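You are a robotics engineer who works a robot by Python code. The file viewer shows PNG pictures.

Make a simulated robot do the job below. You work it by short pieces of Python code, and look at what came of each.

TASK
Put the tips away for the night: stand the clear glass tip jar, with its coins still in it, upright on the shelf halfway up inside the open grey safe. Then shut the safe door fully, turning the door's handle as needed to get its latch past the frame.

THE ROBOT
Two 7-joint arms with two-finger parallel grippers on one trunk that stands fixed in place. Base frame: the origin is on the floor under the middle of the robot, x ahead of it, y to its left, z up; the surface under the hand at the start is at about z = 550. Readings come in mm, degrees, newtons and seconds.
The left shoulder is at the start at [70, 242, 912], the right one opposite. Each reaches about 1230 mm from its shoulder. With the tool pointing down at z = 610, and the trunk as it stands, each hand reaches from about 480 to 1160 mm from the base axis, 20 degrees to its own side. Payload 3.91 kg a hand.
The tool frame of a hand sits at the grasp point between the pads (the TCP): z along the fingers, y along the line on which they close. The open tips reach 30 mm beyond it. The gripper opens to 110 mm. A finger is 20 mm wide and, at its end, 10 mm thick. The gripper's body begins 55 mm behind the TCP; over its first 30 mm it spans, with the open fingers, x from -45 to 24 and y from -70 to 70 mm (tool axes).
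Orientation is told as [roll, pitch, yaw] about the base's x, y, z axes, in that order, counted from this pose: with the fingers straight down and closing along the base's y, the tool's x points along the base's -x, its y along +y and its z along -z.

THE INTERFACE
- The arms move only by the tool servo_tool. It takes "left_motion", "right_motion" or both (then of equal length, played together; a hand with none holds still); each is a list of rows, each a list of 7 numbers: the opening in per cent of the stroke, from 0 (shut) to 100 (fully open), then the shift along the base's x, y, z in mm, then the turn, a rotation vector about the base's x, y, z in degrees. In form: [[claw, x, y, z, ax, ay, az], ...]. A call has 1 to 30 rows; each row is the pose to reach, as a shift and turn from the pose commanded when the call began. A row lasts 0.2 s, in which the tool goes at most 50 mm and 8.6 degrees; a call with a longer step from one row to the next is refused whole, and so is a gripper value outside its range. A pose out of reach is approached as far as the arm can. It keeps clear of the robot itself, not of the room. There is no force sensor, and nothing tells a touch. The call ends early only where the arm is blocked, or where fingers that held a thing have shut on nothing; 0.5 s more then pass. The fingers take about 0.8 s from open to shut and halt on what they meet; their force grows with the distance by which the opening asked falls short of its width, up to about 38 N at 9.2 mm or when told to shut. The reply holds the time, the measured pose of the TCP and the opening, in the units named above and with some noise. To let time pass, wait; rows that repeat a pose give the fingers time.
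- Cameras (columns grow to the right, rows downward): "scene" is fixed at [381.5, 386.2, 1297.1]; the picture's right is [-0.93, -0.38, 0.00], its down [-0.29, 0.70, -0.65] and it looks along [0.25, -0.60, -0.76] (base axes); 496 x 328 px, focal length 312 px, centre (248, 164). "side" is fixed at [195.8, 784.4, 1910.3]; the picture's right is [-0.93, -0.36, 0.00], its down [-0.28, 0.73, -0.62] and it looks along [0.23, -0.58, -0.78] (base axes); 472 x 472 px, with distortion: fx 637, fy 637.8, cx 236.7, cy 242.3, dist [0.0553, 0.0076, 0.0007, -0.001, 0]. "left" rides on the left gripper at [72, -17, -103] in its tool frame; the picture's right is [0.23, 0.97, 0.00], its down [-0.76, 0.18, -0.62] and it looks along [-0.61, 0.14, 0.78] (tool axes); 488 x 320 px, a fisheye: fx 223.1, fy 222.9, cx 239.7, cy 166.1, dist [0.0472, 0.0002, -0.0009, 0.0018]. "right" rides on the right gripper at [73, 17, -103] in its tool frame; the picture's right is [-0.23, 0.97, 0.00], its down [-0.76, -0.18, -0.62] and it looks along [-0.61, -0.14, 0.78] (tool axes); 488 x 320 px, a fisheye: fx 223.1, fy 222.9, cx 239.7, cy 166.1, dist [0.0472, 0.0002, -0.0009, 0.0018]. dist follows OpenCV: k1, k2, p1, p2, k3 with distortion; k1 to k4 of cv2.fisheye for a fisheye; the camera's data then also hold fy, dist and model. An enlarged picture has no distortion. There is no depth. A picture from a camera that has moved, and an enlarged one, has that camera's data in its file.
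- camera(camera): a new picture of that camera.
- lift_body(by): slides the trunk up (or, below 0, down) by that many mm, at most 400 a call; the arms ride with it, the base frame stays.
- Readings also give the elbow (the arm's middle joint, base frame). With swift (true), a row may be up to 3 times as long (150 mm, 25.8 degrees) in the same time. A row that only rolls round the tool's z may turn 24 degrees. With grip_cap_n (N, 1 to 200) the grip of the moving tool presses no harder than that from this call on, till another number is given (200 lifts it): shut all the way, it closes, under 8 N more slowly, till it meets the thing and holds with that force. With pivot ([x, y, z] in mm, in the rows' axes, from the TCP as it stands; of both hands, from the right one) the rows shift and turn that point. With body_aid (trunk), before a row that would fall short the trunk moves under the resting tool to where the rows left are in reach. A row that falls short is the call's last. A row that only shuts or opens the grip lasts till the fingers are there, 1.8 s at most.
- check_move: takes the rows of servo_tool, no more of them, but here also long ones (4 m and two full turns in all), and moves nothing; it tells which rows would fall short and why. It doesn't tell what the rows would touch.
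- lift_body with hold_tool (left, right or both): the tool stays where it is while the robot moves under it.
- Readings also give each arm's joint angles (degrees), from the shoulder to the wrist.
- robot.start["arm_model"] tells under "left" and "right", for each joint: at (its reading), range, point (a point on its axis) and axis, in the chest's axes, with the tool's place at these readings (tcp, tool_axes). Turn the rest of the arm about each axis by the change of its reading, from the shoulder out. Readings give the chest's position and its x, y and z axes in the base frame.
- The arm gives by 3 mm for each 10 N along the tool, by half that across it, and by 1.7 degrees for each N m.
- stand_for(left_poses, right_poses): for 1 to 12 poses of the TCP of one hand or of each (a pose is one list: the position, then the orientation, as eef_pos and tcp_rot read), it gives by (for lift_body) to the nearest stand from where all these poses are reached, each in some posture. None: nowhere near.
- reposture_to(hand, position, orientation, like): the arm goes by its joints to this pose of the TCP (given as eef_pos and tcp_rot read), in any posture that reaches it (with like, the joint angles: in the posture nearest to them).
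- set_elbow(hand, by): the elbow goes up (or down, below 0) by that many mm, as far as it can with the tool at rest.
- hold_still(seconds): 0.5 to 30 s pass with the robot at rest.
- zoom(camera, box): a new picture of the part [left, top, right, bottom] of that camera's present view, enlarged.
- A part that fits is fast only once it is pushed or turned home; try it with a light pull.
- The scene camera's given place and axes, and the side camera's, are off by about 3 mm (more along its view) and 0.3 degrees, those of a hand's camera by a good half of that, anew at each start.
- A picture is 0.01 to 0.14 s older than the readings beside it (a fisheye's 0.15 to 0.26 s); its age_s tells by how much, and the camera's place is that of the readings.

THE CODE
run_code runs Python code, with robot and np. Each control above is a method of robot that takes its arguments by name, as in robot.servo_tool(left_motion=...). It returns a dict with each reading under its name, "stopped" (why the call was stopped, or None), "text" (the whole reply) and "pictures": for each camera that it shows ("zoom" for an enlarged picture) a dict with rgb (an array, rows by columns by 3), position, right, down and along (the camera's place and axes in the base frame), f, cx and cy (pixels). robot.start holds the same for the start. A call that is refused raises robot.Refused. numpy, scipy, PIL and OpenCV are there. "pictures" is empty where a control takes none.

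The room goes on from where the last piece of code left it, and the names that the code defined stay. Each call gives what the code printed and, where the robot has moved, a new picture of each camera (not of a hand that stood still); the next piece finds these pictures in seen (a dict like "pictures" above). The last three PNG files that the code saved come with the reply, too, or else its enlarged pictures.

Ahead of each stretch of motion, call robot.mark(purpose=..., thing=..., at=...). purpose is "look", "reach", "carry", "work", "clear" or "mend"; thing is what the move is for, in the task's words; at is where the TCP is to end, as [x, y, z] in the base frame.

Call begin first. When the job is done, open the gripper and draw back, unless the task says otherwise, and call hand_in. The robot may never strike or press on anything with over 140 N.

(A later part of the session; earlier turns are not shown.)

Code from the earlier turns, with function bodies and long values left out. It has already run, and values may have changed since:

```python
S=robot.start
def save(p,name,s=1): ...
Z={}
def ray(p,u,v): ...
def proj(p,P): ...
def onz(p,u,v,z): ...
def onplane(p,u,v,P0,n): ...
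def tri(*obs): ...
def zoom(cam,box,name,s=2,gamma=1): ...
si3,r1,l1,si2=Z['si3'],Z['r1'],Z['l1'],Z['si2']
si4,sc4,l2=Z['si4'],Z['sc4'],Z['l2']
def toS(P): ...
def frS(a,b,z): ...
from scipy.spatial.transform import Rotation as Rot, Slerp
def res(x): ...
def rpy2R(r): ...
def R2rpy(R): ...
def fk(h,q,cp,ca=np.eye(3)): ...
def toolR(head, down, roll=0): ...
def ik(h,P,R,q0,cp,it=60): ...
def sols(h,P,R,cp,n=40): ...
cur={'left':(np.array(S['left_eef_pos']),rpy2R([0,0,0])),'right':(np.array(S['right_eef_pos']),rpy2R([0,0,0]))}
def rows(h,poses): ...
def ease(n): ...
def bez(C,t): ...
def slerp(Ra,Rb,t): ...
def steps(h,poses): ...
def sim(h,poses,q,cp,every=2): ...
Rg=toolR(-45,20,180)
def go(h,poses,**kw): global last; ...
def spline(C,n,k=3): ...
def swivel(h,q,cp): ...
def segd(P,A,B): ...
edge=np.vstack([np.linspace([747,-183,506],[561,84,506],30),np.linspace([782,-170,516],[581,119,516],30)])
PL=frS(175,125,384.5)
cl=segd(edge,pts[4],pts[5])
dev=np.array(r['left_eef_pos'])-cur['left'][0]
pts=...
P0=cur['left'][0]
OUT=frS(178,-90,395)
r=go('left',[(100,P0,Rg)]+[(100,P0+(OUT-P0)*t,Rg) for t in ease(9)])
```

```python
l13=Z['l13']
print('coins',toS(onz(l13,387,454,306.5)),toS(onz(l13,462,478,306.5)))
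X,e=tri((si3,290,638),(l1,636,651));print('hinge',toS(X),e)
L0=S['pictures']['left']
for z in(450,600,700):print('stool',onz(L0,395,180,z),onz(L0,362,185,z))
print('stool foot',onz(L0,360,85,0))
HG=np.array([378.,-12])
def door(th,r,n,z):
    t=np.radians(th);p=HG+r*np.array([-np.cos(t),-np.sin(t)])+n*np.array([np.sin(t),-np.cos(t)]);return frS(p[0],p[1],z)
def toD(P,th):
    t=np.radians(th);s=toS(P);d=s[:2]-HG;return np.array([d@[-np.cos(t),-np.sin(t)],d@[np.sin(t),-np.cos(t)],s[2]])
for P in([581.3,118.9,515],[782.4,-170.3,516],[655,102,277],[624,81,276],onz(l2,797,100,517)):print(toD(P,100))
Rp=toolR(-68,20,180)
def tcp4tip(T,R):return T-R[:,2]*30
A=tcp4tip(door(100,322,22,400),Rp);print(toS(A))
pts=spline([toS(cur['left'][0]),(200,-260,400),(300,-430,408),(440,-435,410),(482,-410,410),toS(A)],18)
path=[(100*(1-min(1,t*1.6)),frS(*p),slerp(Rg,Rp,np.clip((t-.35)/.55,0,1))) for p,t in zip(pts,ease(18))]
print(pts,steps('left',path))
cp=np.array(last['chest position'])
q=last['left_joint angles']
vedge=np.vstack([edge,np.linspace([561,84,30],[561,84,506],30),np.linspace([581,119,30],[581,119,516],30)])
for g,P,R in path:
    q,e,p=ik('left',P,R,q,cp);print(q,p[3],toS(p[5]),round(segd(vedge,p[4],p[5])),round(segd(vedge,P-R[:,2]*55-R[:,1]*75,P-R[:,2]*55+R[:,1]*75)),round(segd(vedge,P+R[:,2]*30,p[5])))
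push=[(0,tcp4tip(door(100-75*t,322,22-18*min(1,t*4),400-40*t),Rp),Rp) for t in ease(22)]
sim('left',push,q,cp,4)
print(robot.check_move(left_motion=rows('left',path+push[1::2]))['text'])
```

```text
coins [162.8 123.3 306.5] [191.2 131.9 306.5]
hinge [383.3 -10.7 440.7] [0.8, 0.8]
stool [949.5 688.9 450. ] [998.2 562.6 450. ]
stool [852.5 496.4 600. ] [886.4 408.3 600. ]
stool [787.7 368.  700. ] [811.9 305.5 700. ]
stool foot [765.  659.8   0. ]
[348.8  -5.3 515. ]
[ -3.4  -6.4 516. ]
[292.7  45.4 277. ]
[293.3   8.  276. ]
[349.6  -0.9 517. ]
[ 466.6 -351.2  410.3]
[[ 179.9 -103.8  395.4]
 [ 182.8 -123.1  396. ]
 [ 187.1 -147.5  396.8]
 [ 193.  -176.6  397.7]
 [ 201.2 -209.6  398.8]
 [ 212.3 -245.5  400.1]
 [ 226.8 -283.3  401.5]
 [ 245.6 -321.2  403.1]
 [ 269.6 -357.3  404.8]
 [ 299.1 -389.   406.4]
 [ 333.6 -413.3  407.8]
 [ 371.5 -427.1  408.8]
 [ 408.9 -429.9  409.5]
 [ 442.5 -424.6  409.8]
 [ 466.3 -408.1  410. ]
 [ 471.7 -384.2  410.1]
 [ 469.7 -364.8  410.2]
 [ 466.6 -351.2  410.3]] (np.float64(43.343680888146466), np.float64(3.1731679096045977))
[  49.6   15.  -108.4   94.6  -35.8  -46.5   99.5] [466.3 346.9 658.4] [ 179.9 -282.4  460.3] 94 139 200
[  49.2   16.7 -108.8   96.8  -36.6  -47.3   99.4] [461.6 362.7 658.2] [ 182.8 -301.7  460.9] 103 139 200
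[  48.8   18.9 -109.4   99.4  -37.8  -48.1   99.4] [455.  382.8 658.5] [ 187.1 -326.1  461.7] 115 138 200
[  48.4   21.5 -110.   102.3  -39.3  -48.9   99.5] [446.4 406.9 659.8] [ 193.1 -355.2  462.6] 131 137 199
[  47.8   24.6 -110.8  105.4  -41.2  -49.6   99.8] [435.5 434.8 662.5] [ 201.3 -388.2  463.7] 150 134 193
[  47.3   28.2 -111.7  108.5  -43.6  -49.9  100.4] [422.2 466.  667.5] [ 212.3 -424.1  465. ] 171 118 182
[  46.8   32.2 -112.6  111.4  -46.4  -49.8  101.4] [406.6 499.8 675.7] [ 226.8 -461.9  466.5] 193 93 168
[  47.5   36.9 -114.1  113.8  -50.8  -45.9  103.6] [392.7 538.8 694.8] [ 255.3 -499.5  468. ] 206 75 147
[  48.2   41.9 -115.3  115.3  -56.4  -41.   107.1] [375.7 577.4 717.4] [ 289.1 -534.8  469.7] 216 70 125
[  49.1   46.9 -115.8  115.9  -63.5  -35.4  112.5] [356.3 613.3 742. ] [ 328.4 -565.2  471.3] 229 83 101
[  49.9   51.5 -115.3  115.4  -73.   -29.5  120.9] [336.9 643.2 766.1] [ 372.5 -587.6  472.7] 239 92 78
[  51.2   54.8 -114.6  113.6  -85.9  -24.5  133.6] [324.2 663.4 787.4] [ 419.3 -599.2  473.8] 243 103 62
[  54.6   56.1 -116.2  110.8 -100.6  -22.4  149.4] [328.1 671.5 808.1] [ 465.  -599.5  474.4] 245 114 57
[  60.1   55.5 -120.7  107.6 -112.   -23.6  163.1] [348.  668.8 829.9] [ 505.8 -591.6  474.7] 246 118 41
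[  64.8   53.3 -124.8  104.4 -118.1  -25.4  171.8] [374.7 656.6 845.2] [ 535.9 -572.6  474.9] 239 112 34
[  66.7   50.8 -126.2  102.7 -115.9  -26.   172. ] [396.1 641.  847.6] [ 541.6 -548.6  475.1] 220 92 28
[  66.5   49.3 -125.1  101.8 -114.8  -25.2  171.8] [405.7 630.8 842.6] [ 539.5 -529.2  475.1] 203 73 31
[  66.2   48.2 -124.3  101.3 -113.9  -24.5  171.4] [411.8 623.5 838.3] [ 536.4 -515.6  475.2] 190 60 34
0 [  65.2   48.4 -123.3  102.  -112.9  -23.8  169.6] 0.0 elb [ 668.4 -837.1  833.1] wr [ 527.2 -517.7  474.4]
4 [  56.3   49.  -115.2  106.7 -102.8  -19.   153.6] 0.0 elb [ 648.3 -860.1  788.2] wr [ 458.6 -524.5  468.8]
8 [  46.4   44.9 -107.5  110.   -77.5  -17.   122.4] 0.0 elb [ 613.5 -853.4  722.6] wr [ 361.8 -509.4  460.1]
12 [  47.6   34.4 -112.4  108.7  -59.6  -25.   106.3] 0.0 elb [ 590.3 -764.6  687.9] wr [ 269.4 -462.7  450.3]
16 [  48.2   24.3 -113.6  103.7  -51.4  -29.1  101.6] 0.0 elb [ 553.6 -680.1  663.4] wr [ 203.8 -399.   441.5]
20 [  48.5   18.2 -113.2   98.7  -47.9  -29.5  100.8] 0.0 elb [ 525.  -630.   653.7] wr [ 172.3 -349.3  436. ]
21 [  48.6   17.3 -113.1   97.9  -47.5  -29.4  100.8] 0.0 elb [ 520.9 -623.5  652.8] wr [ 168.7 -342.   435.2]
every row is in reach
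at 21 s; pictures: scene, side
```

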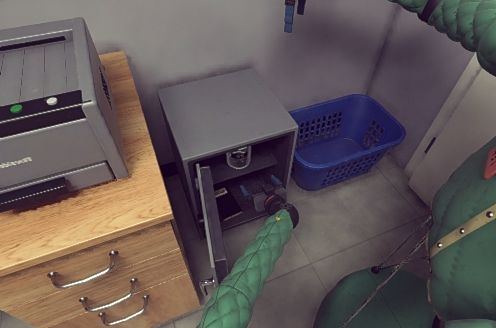

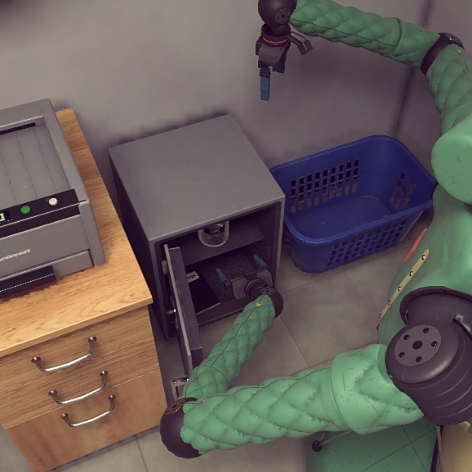

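```python
HG=np.array([383.,-11])
Rp=toolR(-56,20,180)
A=tcp4tip(door(100,320,24,400),Rp);print(toS(A))
pts=spline([toS(cur['left'][0]),(200,-260,400),(300,-430,408),(440,-435,410),(482,-410,410),toS(A)],18)
path=[(100*(1-min(1,t*1.6)),frS(*p),slerp(Rg,Rp,np.clip((t-.2)/.7,0,1))) for p,t in zip(pts,ease(18))]
sim('left',path,last['left_joint angles'],cp,6)
c=robot.check_move(left_motion=rows('left',path))['text'];print(c)
if c.startswith('every'):
    robot.mark(purpose='reach',thing='safe door',at=[float(x) for x in A])
    r=go('left',path)
    zoom('left',[30,0,460,300],'l14',2,0.6)
```

```text
[ 467.6 -349.6  410.3]
0 [  49.6   15.  -108.4   94.7  -35.8  -46.5   99.5] 0.0 elb [ 513.3 -599.   658.4] wr [ 179.9 -282.4  460.3]
6 [  47.5   32.5 -113.1  111.3  -47.2  -47.3  101.8] 0.0 elb [ 583.5 -749.7  681.1] wr [ 234.4 -462.2  466.5]
12 [  51.2   56.4 -113.8  112.8  -81.2  -27.5  132.2] 0.0 elb [ 636.8 -935.7  794.9] wr [ 438.8 -606.1  474.4]
17 [  55.5   51.4 -111.3  104.5  -87.6  -21.7  144.6] 0.0 elb [ 648.3 -881.4  794.7] wr [ 501.7 -524.9  475.2]
every row is in reach
stopped None t 24.6
pos [613.0, 136.9, 411.6] cmd [610.3 138.3 410.3] S [ 468.5 -346.8  411.6] rot [-0.4, -69.9, -55.4] cmd [ -0. -70. -56.] grip 0.0
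q [55.6, 51.7, -110.9, 105.4, -85.6, -21.5, 142.4] elbow S [ 648.8 -882.5  793.3] chest [7.3, -0.7, 1011.4]
l14 (976, 976, 3) {'position': array([531.2, 227.2, 381.1]), 'right': array([ 0.8,  0.6, -0.2]), 'down': array([-0. ,  0.4,  0.9]), 'along': array([ 0.6, -0.7,  0.3]), 'f': 227.6, 'cx': 488.1, 'cy': 488.1, 'age_s': 0.251}
at 25 s; pictures: scene, left, side, l14.png
```

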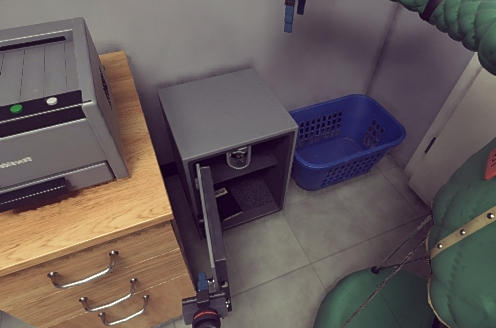

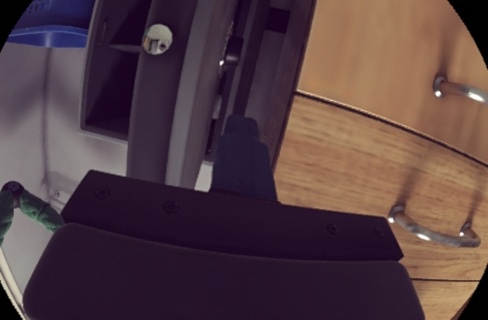

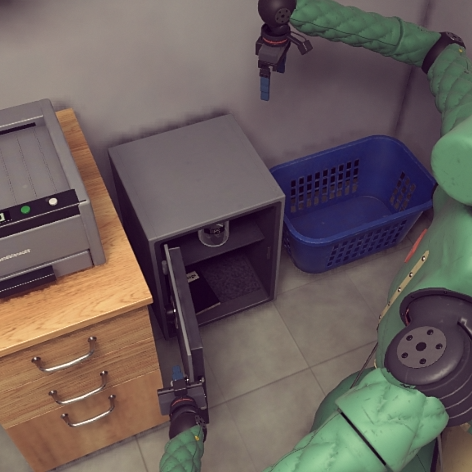

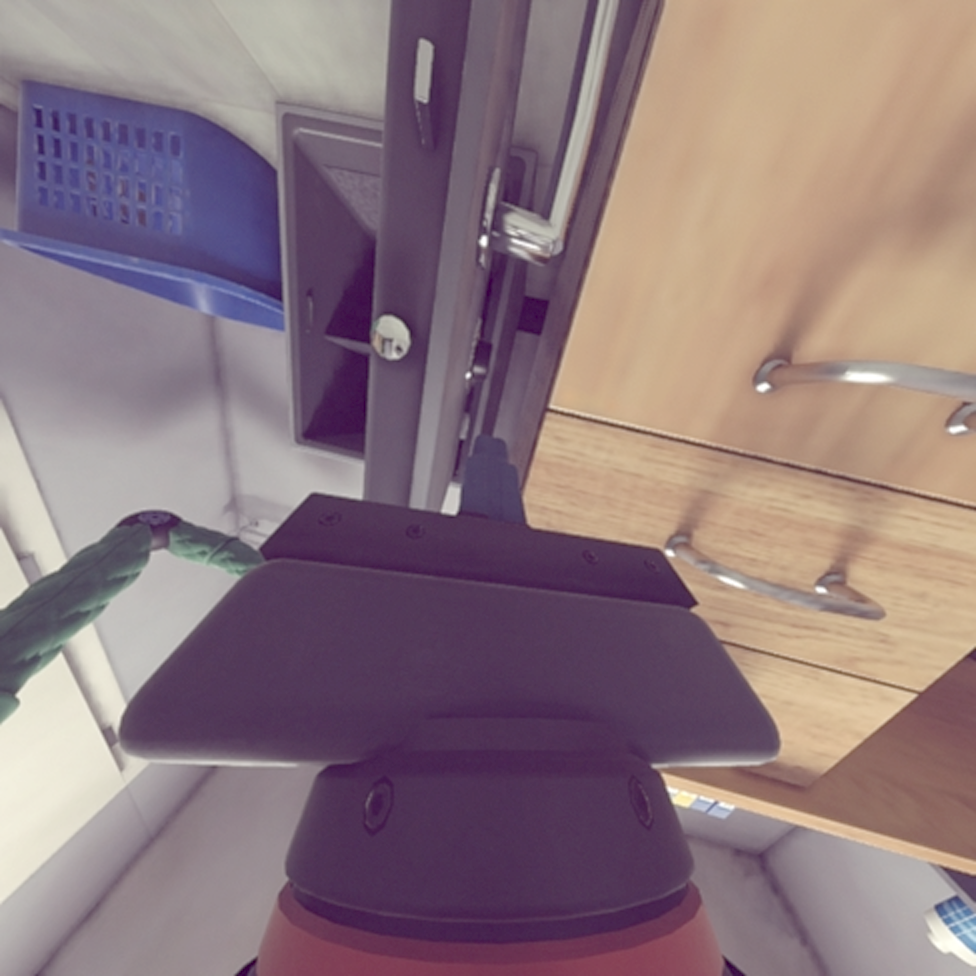

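```python
l14=Z['l14']
for n,ob in {'hub end':[(l14,548,243),(si4,178,445),(l2,462,480)],'hub base':[(l14,496,222),(si4,360,410),(l2,418,318)],'tongue end top':[(l14,422,101),(si4,550,609),(sc4,541,380)],'tongue end bot':[(l14,426,40),(si4,553,641),(sc4,542,397)],'tongue root':[(l14,428,146),(si4,535,538),(sc4,534,333)],'bolt':[(l14,392,337),(si4,554,424),(sc4,542,288)]}.items():
    X,e=tri(*ob);print(n,toD(X,100),e)
nd=door(100,1,0,0)-door(100,0,0,0)
for p,u,v in[(si4,238,683),(sc4,365,378),(l14,607,0),(l14,560,215),(l14,571,120),(l14,592,120)]:print(toD(onplane(p,u,v,door(100,293,0,0),nd),100))
zoom('left',[60,0,420,110],'l15',2,0.6)
zoom('scene',[185,250,255,320],'sc15',2,0.7)
```

```text
hub end [293.4  37.1 277.2] [1.4, 1.7, 0.8]
hub base [294.2   1.2 276.4] [2.5, 2.1, 1.2]
tongue end top [351.7 -25.1 288.3] [0.2, 4.4, 4.3]
tongue end bot [353.4 -24.7 276.7] [0.2, 4.5, 4.6]
tongue root [335.5 -25.7 286.9] [0.6, 4.0, 4.5]
bolt [346.8 -30.2 358.3] [0.1, 4.2, 4.2]
[293.   33.8 156.1]
[293.   43.  163.5]
[293.   36.8 185.2]
[293.   39.1 264.1]
[293.   32.9 226.8]
[293.   43.8 223.7]
l15 (976, 976, 3) {'position': array([531.2, 227.2, 381.1]), 'right': array([ 0.8,  0.6, -0.2]), 'down': array([-0. ,  0.4,  0.9]), 'along': array([ 0.6, -0.7,  0.3]), 'f': 387.2, 'cx': 486.9, 'cy': 763.3, 'age_s': 0.251}
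sc15 (656, 992, 3) {'position': array([ 381.5,  386.2, 1297.1]), 'right': array([-0.9, -0.4,  0. ]), 'down': array([-0.3,  0.7, -0.7]), 'along': array([ 0.2, -0.6, -0.8]), 'f': 2926.2, 'cx': 758.9, 'cy': -805.5, 'age_s': 0.113}
at 25 s; pictures: l15.png, sc15.png
```

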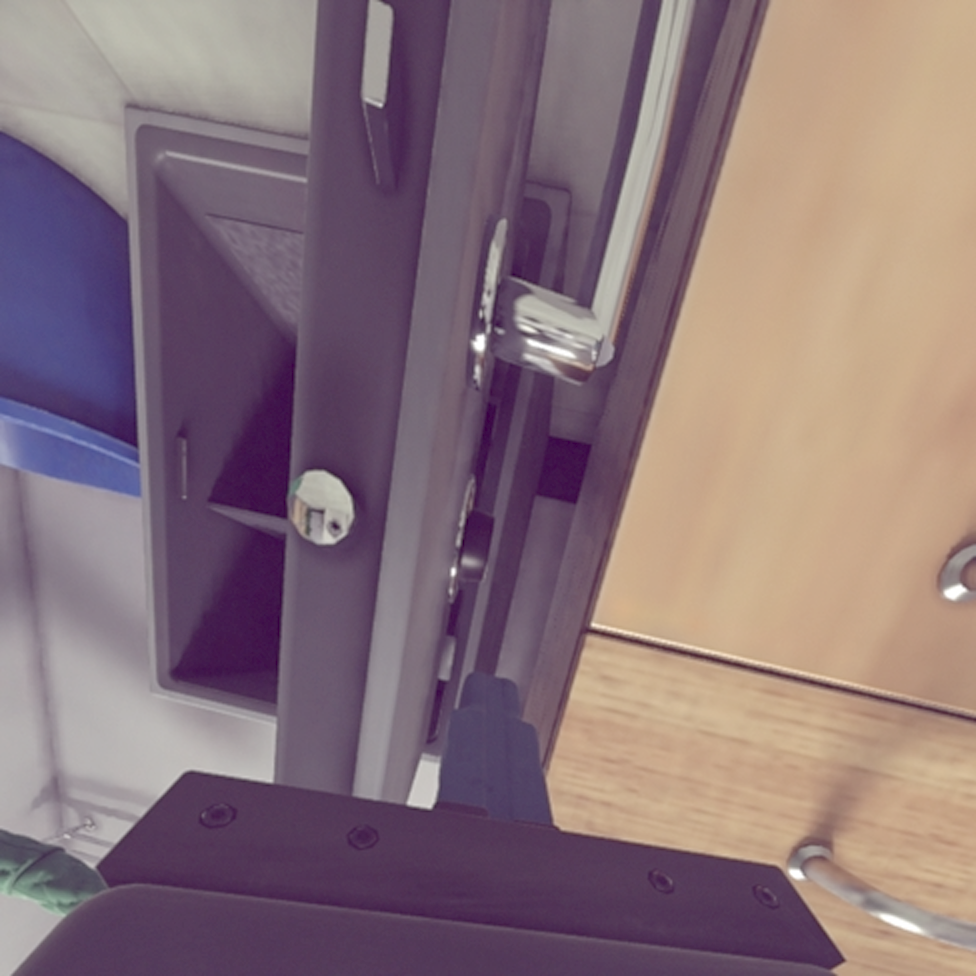

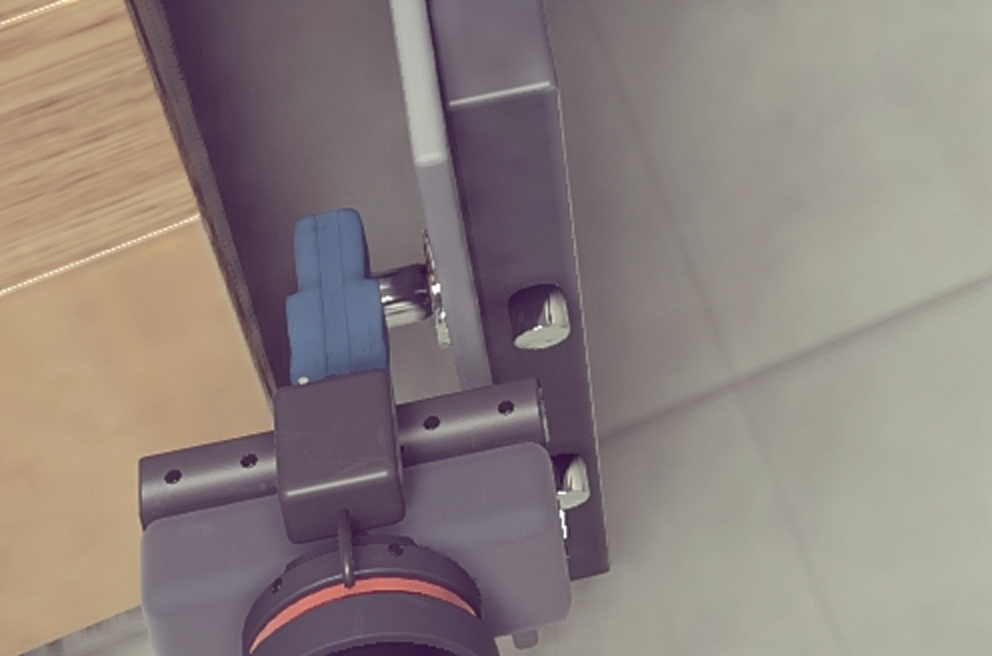

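```python
push=[]
for t in ease(24):
    R=toolR(-56-11*min(1,t*1.3),20,180)
    n=np.interp(t,[0,.15,.6,1],[24,8,2,-5])
    push.append((0,tcp4tip(door(100-78*t,320-3*t,n,400),R),R))
print(steps('left',push))
robot.mark(purpose='work',thing='safe door',at=[float(x) for x in push[-1][1]])
r=go('left',push)
zoom('left',[30,0,460,300],'l16',2,0.6)
zoom('side',[150,190,300,340],'si16',2,0.7)
zoom('right',[260,0,420,130],'r16',2,0.7)
```

```text
(np.float64(25.205527741388824), np.float64(0.8151621450093556))
stopped None t 29.8
pos [490.2, -262.6, 409.9] cmd [ 489.1 -263.5  410.3] S [  99.2 -151.1  409.9] rot [-0.5, -69.7, -66.5] cmd [ -0. -70. -67.] grip 0.0
q [55.6, 14.6, -117.0, 101.0, -41.2, -34.6, 101.7] elbow S [ 536.1 -576.4  699.4] chest [7.3, -4.4, 1010.4]
l16 (976, 976, 3) {'position': array([ 426.5, -157.2,  377.8]), 'right': array([ 0.9,  0.5, -0.2]), 'down': array([0. , 0.4, 0.9]), 'along': array([ 0.5, -0.8,  0.3]), 'f': 227.6, 'cx': 488.1, 'cy': 488.1, 'age_s': 0.234}
si16 (944, 944, 3) {'position': array([ 195.8,  784.4, 1910.3]), 'right': array([-0.9, -0.4,  0. ]), 'down': array([-0.3,  0.7, -0.6]), 'along': array([ 0.2, -0.6, -0.8]), 'f': 4011.8, 'cx': 545.7, 'cy': 329.9, 'age_s': 0.102}
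r16 (976, 976, 3) {'position': array([ 529.5, -482. , 1006.7]), 'right': array([ 0.2,  1. , -0. ]), 'down': array([ 0.8, -0.2,  0.6]), 'along': array([ 0.6, -0.1, -0.8]), 'f': 833.0, 'cx': -76.3, 'cy': 1041.5, 'age_s': 0.245}
at 30 s; pictures: scene, left, side, l16.png, si16.png, r16.png
```

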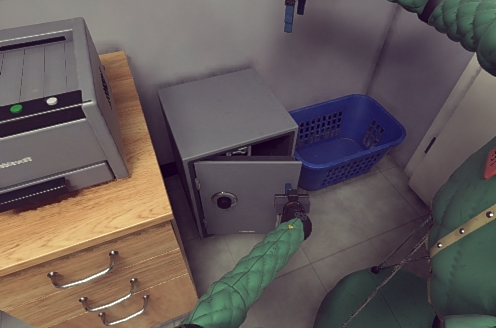

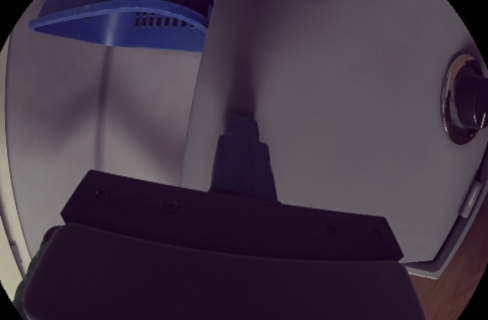

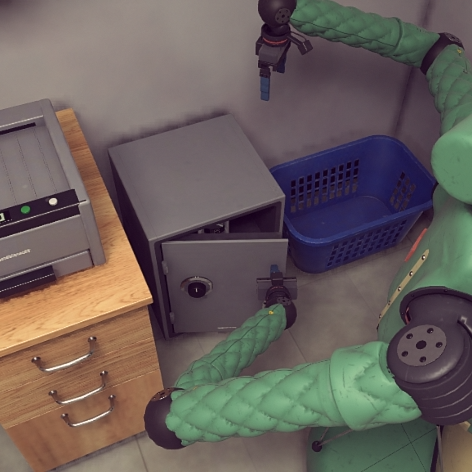

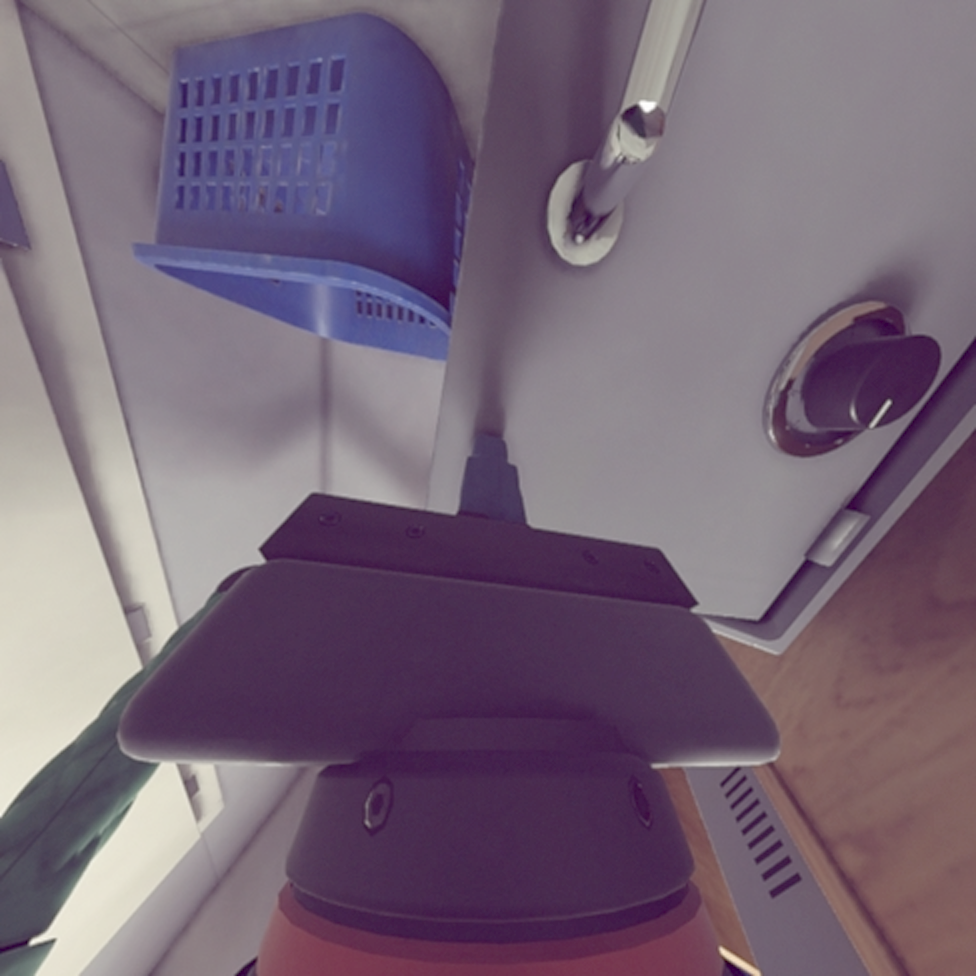

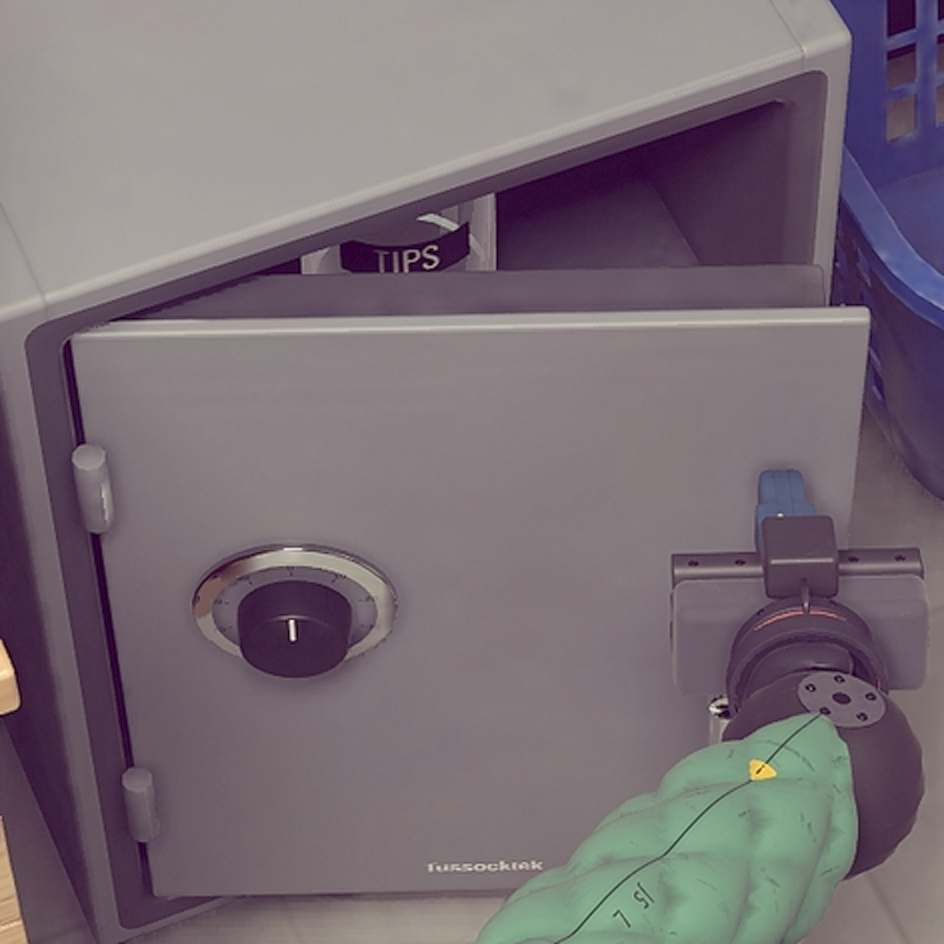

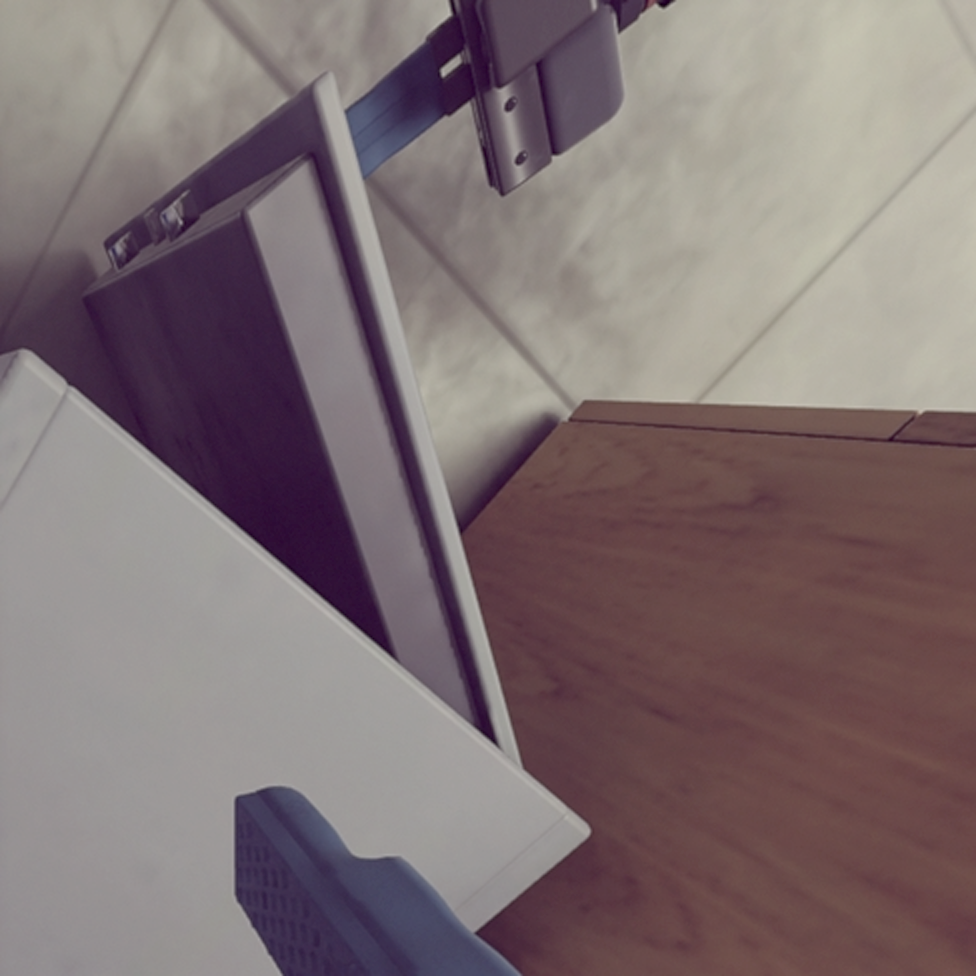

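```python
l16,si16,r16=Z['l16'],Z['si16'],Z['r16']
X,e=tri((si16,869,320),(r16,333,72));print('corner',toD(X,22),toS(X),e)
for p,a,b in[(si16,(76,337),(869,321)),(r16,(521,764),(333,73))]:
    A_,B_=toS(onz(p,*a,517)),toS(onz(p,*b,517));d=A_-B_;print(A_,B_,np.degrees(np.arctan2(d[1],d[0])))
for p,a,b in[(si16,(48,305),(803,55)),(r16,(570,812),(70,383))]:
    A_,B_=toS(onz(p,*a,547)),toS(onz(p,*b,547));d=A_-B_;print('front',A_,B_,np.degrees(np.arctan2(d[1],d[0])))
nn=lambda th:door(th,0,1,0)-door(th,0,0,0)
print('rose',toD(onplane(l16,585,212,door(22,0,-2,0),nn(22)),22),toD(onz(l16,585,212,276),22))
print('hub end',toD(onplane(l16,640,130,door(22,0,39,0),nn(22)),22),toD(onz(l16,640,130,276),22))
print('lever sides',[toD(onplane(l16,u,v,door(22,0,38,0),nn(22)),22) for u,v in[(651,0),(702,8),(630,70),(676,82)]])
X,e=tri((l16,640,130),(si16,722,712));print(toD(X,22),e)
```

```text
corner [350.7  -8.7 516.2] [  54.6 -134.4  516.2] [3.2, 3.2]
[378.4  -4.  517. ] [  52.4 -137.   517. ] 22.19413016949988
[366.9  -4.5 517. ] [  57.5 -132.2  517. ] 22.439976147756074
front [389.1  -5.9 547. ] [ 22.6  -5.4 547. ] -0.06700874176821442
front [392.2  -0.1 547. ] [ 26.   -0.8 547. ] 0.10297341928499226
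rose [294.2  -2.  273.5] [295.1   1.5 276. ]
hub end [294.   39.  278.2] [293.1  36.6 276. ]
lever sides [array([301.9,  38. , 252. ]), array([285.7,  38. , 248.5]), array([302.5,  38. , 266.3]), array([286.5,  38. , 264.1])]
[294.3  42.6 280.3] [1.2, 1.2]
at 30 s; pictures: none, as the robot has not moved
```

```python
Rh=toolR(-67.3,20,180)
GH=door(22,295.2,44,214)
pts=spline([cur['left'][0],door(22,305,70,385),door(22,296,90,290),door(22,295.2,82,218),GH],12)
path=[(min(50,17*(i+1)),p,slerp(cur['left'][1],Rh,(i+1)/12)) for i,p in enumerate(pts)]
sim('left',path,last['left_joint angles'],cp,6)
def hpose(th,phi,hub=(295.2,277.3)):
    # phi>0: clockwise as seen from the front (lever tip toward the hinge)
    H=door(22,hub[0],0,hub[1]);Q=Rot.from_rotvec(-nn(22)*np.radians(phi)).as_matrix()
    P=H+Q@(GH-H);R=Q@Rh
    Hh=frS(HG[0],HG[1],0);W=Rot.from_euler('z',22-th,degrees=True).as_matrix()
    return Hh+W@(P-Hh),W@R
print(toD(hpose(22,30)[0],22),toD(hpose(0,0)[0],0))
for ph in(60,-60):print(robot.check_move(left_motion=rows('left',path+[(0,)+hpose(22,ph/2),(0,)+hpose(22,ph),(0,)+hpose(0,ph),(0,)+hpose(0,0)]))['text'])
c=robot.check_move(left_motion=rows('left',path+[(0,)+hpose(22,45),(0,)+hpose(0,45),(0,)+hpose(0,0)]))['text']
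if c.startswith('every'):
    robot.mark(purpose='reach',thing="door's handle",at=[float(x) for x in GH])
    r=go('left',path+[(0,GH,Rh)],grip_cap_n=28)
    zoom('left',[110,0,370,230],'l17',2,0.6)
    zoom('right',[275,0,335,45],'r17',2,0.7)
```

```text
0 [  54.9   15.2 -116.9  100.2  -42.8  -33.6  102.6] 0.0 elb [ 535.5 -582.8  692.9] wr [ 169.7 -323.5  470.4]
6 [  43.7   18.9 -112.7   88.8  -66.8  -26.1  117.3] 0.0 elb [ 506.6 -657.8  624.1] wr [ 205.9 -365.3  351. ]
11 [  39.6   12.  -111.7   74.   -82.3  -24.4  133.2] 0.0 elb [ 447.6 -626.3  590.2] wr [ 193.6 -327.6  278.9]
[263.6  44.  222.5] [295.2  44.  214. ]
every row is in reach
left hand would fall short: row 13, 14, 15, 16 (row 13: joint 7 at its end (1 is at the shoulder); short by 6.0 mm and 5.0 degrees; another posture of the arm reaches the last pose; with body_aid the robot looks for a place from which the rows are in reach)
stopped None t 34.6
pos [503.1, -235.0, 214.0] cmd [ 501.  -235.8  214. ] S [ 127.8 -161.5  214. ] rot [-0.3, -69.8, -67.1] cmd [ -0.  -70.  -67.3] grip 16.8
q [40.2, 12.3, -112.2, 75.2, -80.9, -24.9, 132.0] elbow S [ 454.7 -626.6  594.2] chest [7.1, -3.8, 1010.7]
l17 (976, 976, 3) {'position': array([ 441.2, -127.6,  183.9]), 'right': array([ 0.9,  0.4, -0.2]), 'down': array([0. , 0.4, 0.9]), 'along': array([ 0.5, -0.8,  0.3]), 'f': 616.0, 'cx': 486.7, 'cy': 699.7, 'age_s': 0.235}
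r17 (976, 976, 3) {'position': array([ 529.4, -481.9, 1006.7]), 'right': array([ 0.2,  1. , -0. ]), 'down': array([ 0.8, -0.2,  0.6]), 'along': array([ 0.6, -0.1, -0.8]), 'f': 2627.8, 'cx': -457.5, 'cy': 2525.1, 'age_s': 0.246}
at 35 s; pictures: scene, left, side, l17.png, r17.png
```

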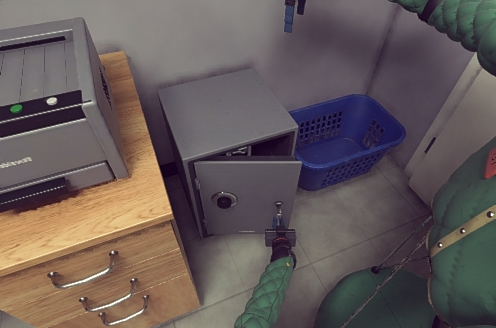

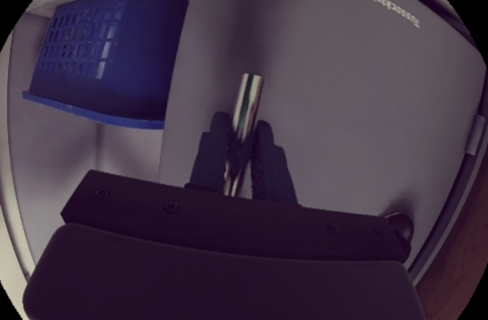

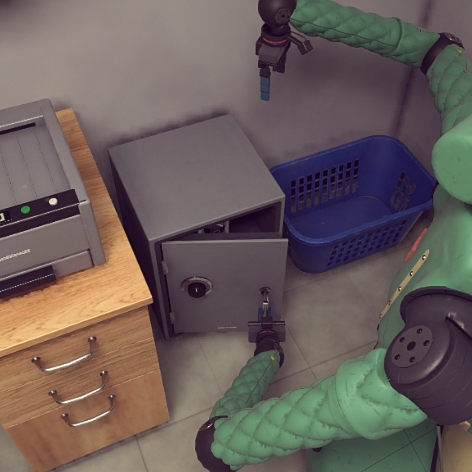

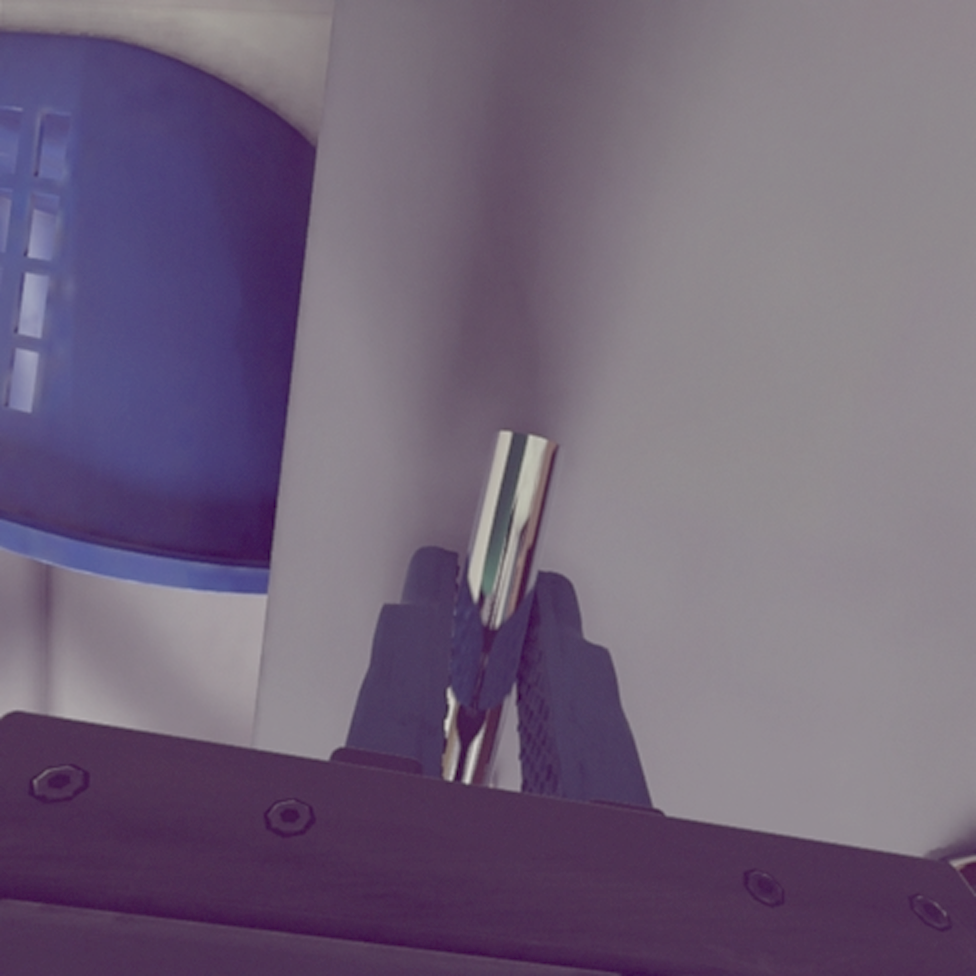

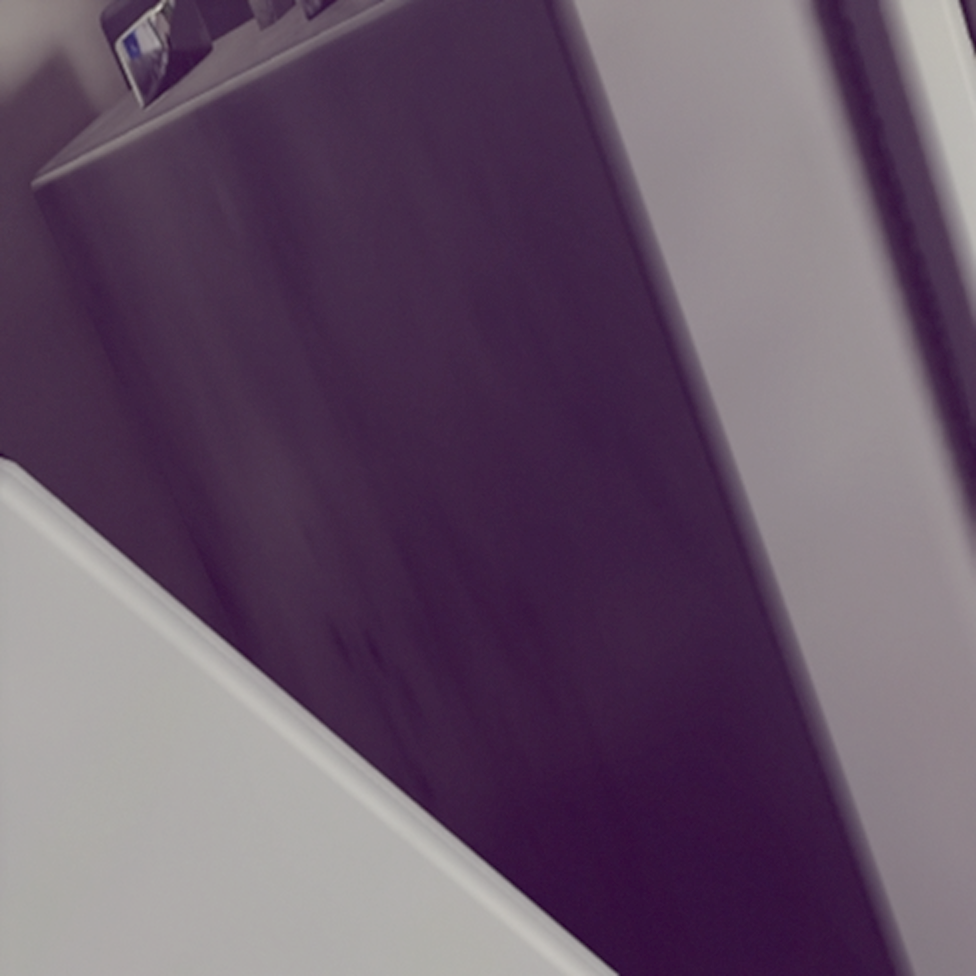

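```python
zoom('right',[265,0,345,30],'r18a',2,0.7)
robot.mark(purpose='work',thing="door's handle",at=[float(x) for x in hpose(22,6)[0]])
r=go('left',[(0,)+hpose(22,p) for p in(2,4,6)])
print(toD(r['left_eef_pos'],22),toD(cur['left'][0],22))
zoom('left',[110,0,370,230],'l18',2,0.6)
zoom('right',[265,0,345,30],'r18',2,0.7)
```

```text
r18a (976, 976, 3) {'position': array([ 529.4, -481.9, 1006.7]), 'right': array([ 0.2,  1. , -0. ]), 'down': array([ 0.8, -0.2,  0.6]), 'along': array([ 0.6, -0.1, -0.8]), 'f': 2013.6, 'cx': -256.9, 'cy': 2153.7, 'age_s': 0.246}
stopped None t 35.7
pos [503.3, -233.5, 215.7] cmd [ 507.1 -233.3  214.3] S [ 129.  -162.4  215.7] rot [12.0, -69.2, -78.9] cmd [ 17.1 -69.1 -83.3] grip 17.6
q [39.9, 12.4, -111.8, 75.5, -78.3, -25.5, 124.9] elbow S [ 452.7 -625.5  590.7] chest [6.9, -3.9, 1010.7]
[292.2  45.3 215.7] [288.6  44.  214.3]
l18 (976, 976, 3) {'position': array([ 443.4, -126.6,  184. ]), 'right': array([ 0.9,  0.4, -0.1]), 'down': array([-0. ,  0.3,  0.9]), 'along': array([ 0.5, -0.8,  0.3]), 'f': 616.0, 'cx': 486.7, 'cy': 699.7, 'age_s': 0.232}
r18 (976, 976, 3) {'position': array([ 529.3, -482. , 1006.7]), 'right': array([ 0.2,  1. , -0. ]), 'down': array([ 0.8, -0.2,  0.6]), 'along': array([ 0.6, -0.1, -0.8]), 'f': 2013.6, 'cx': -256.9, 'cy': 2153.7, 'age_s': 0.242}
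at 36 s; pictures: scene, left, side, r18a.png, l18.png, r18.png
```

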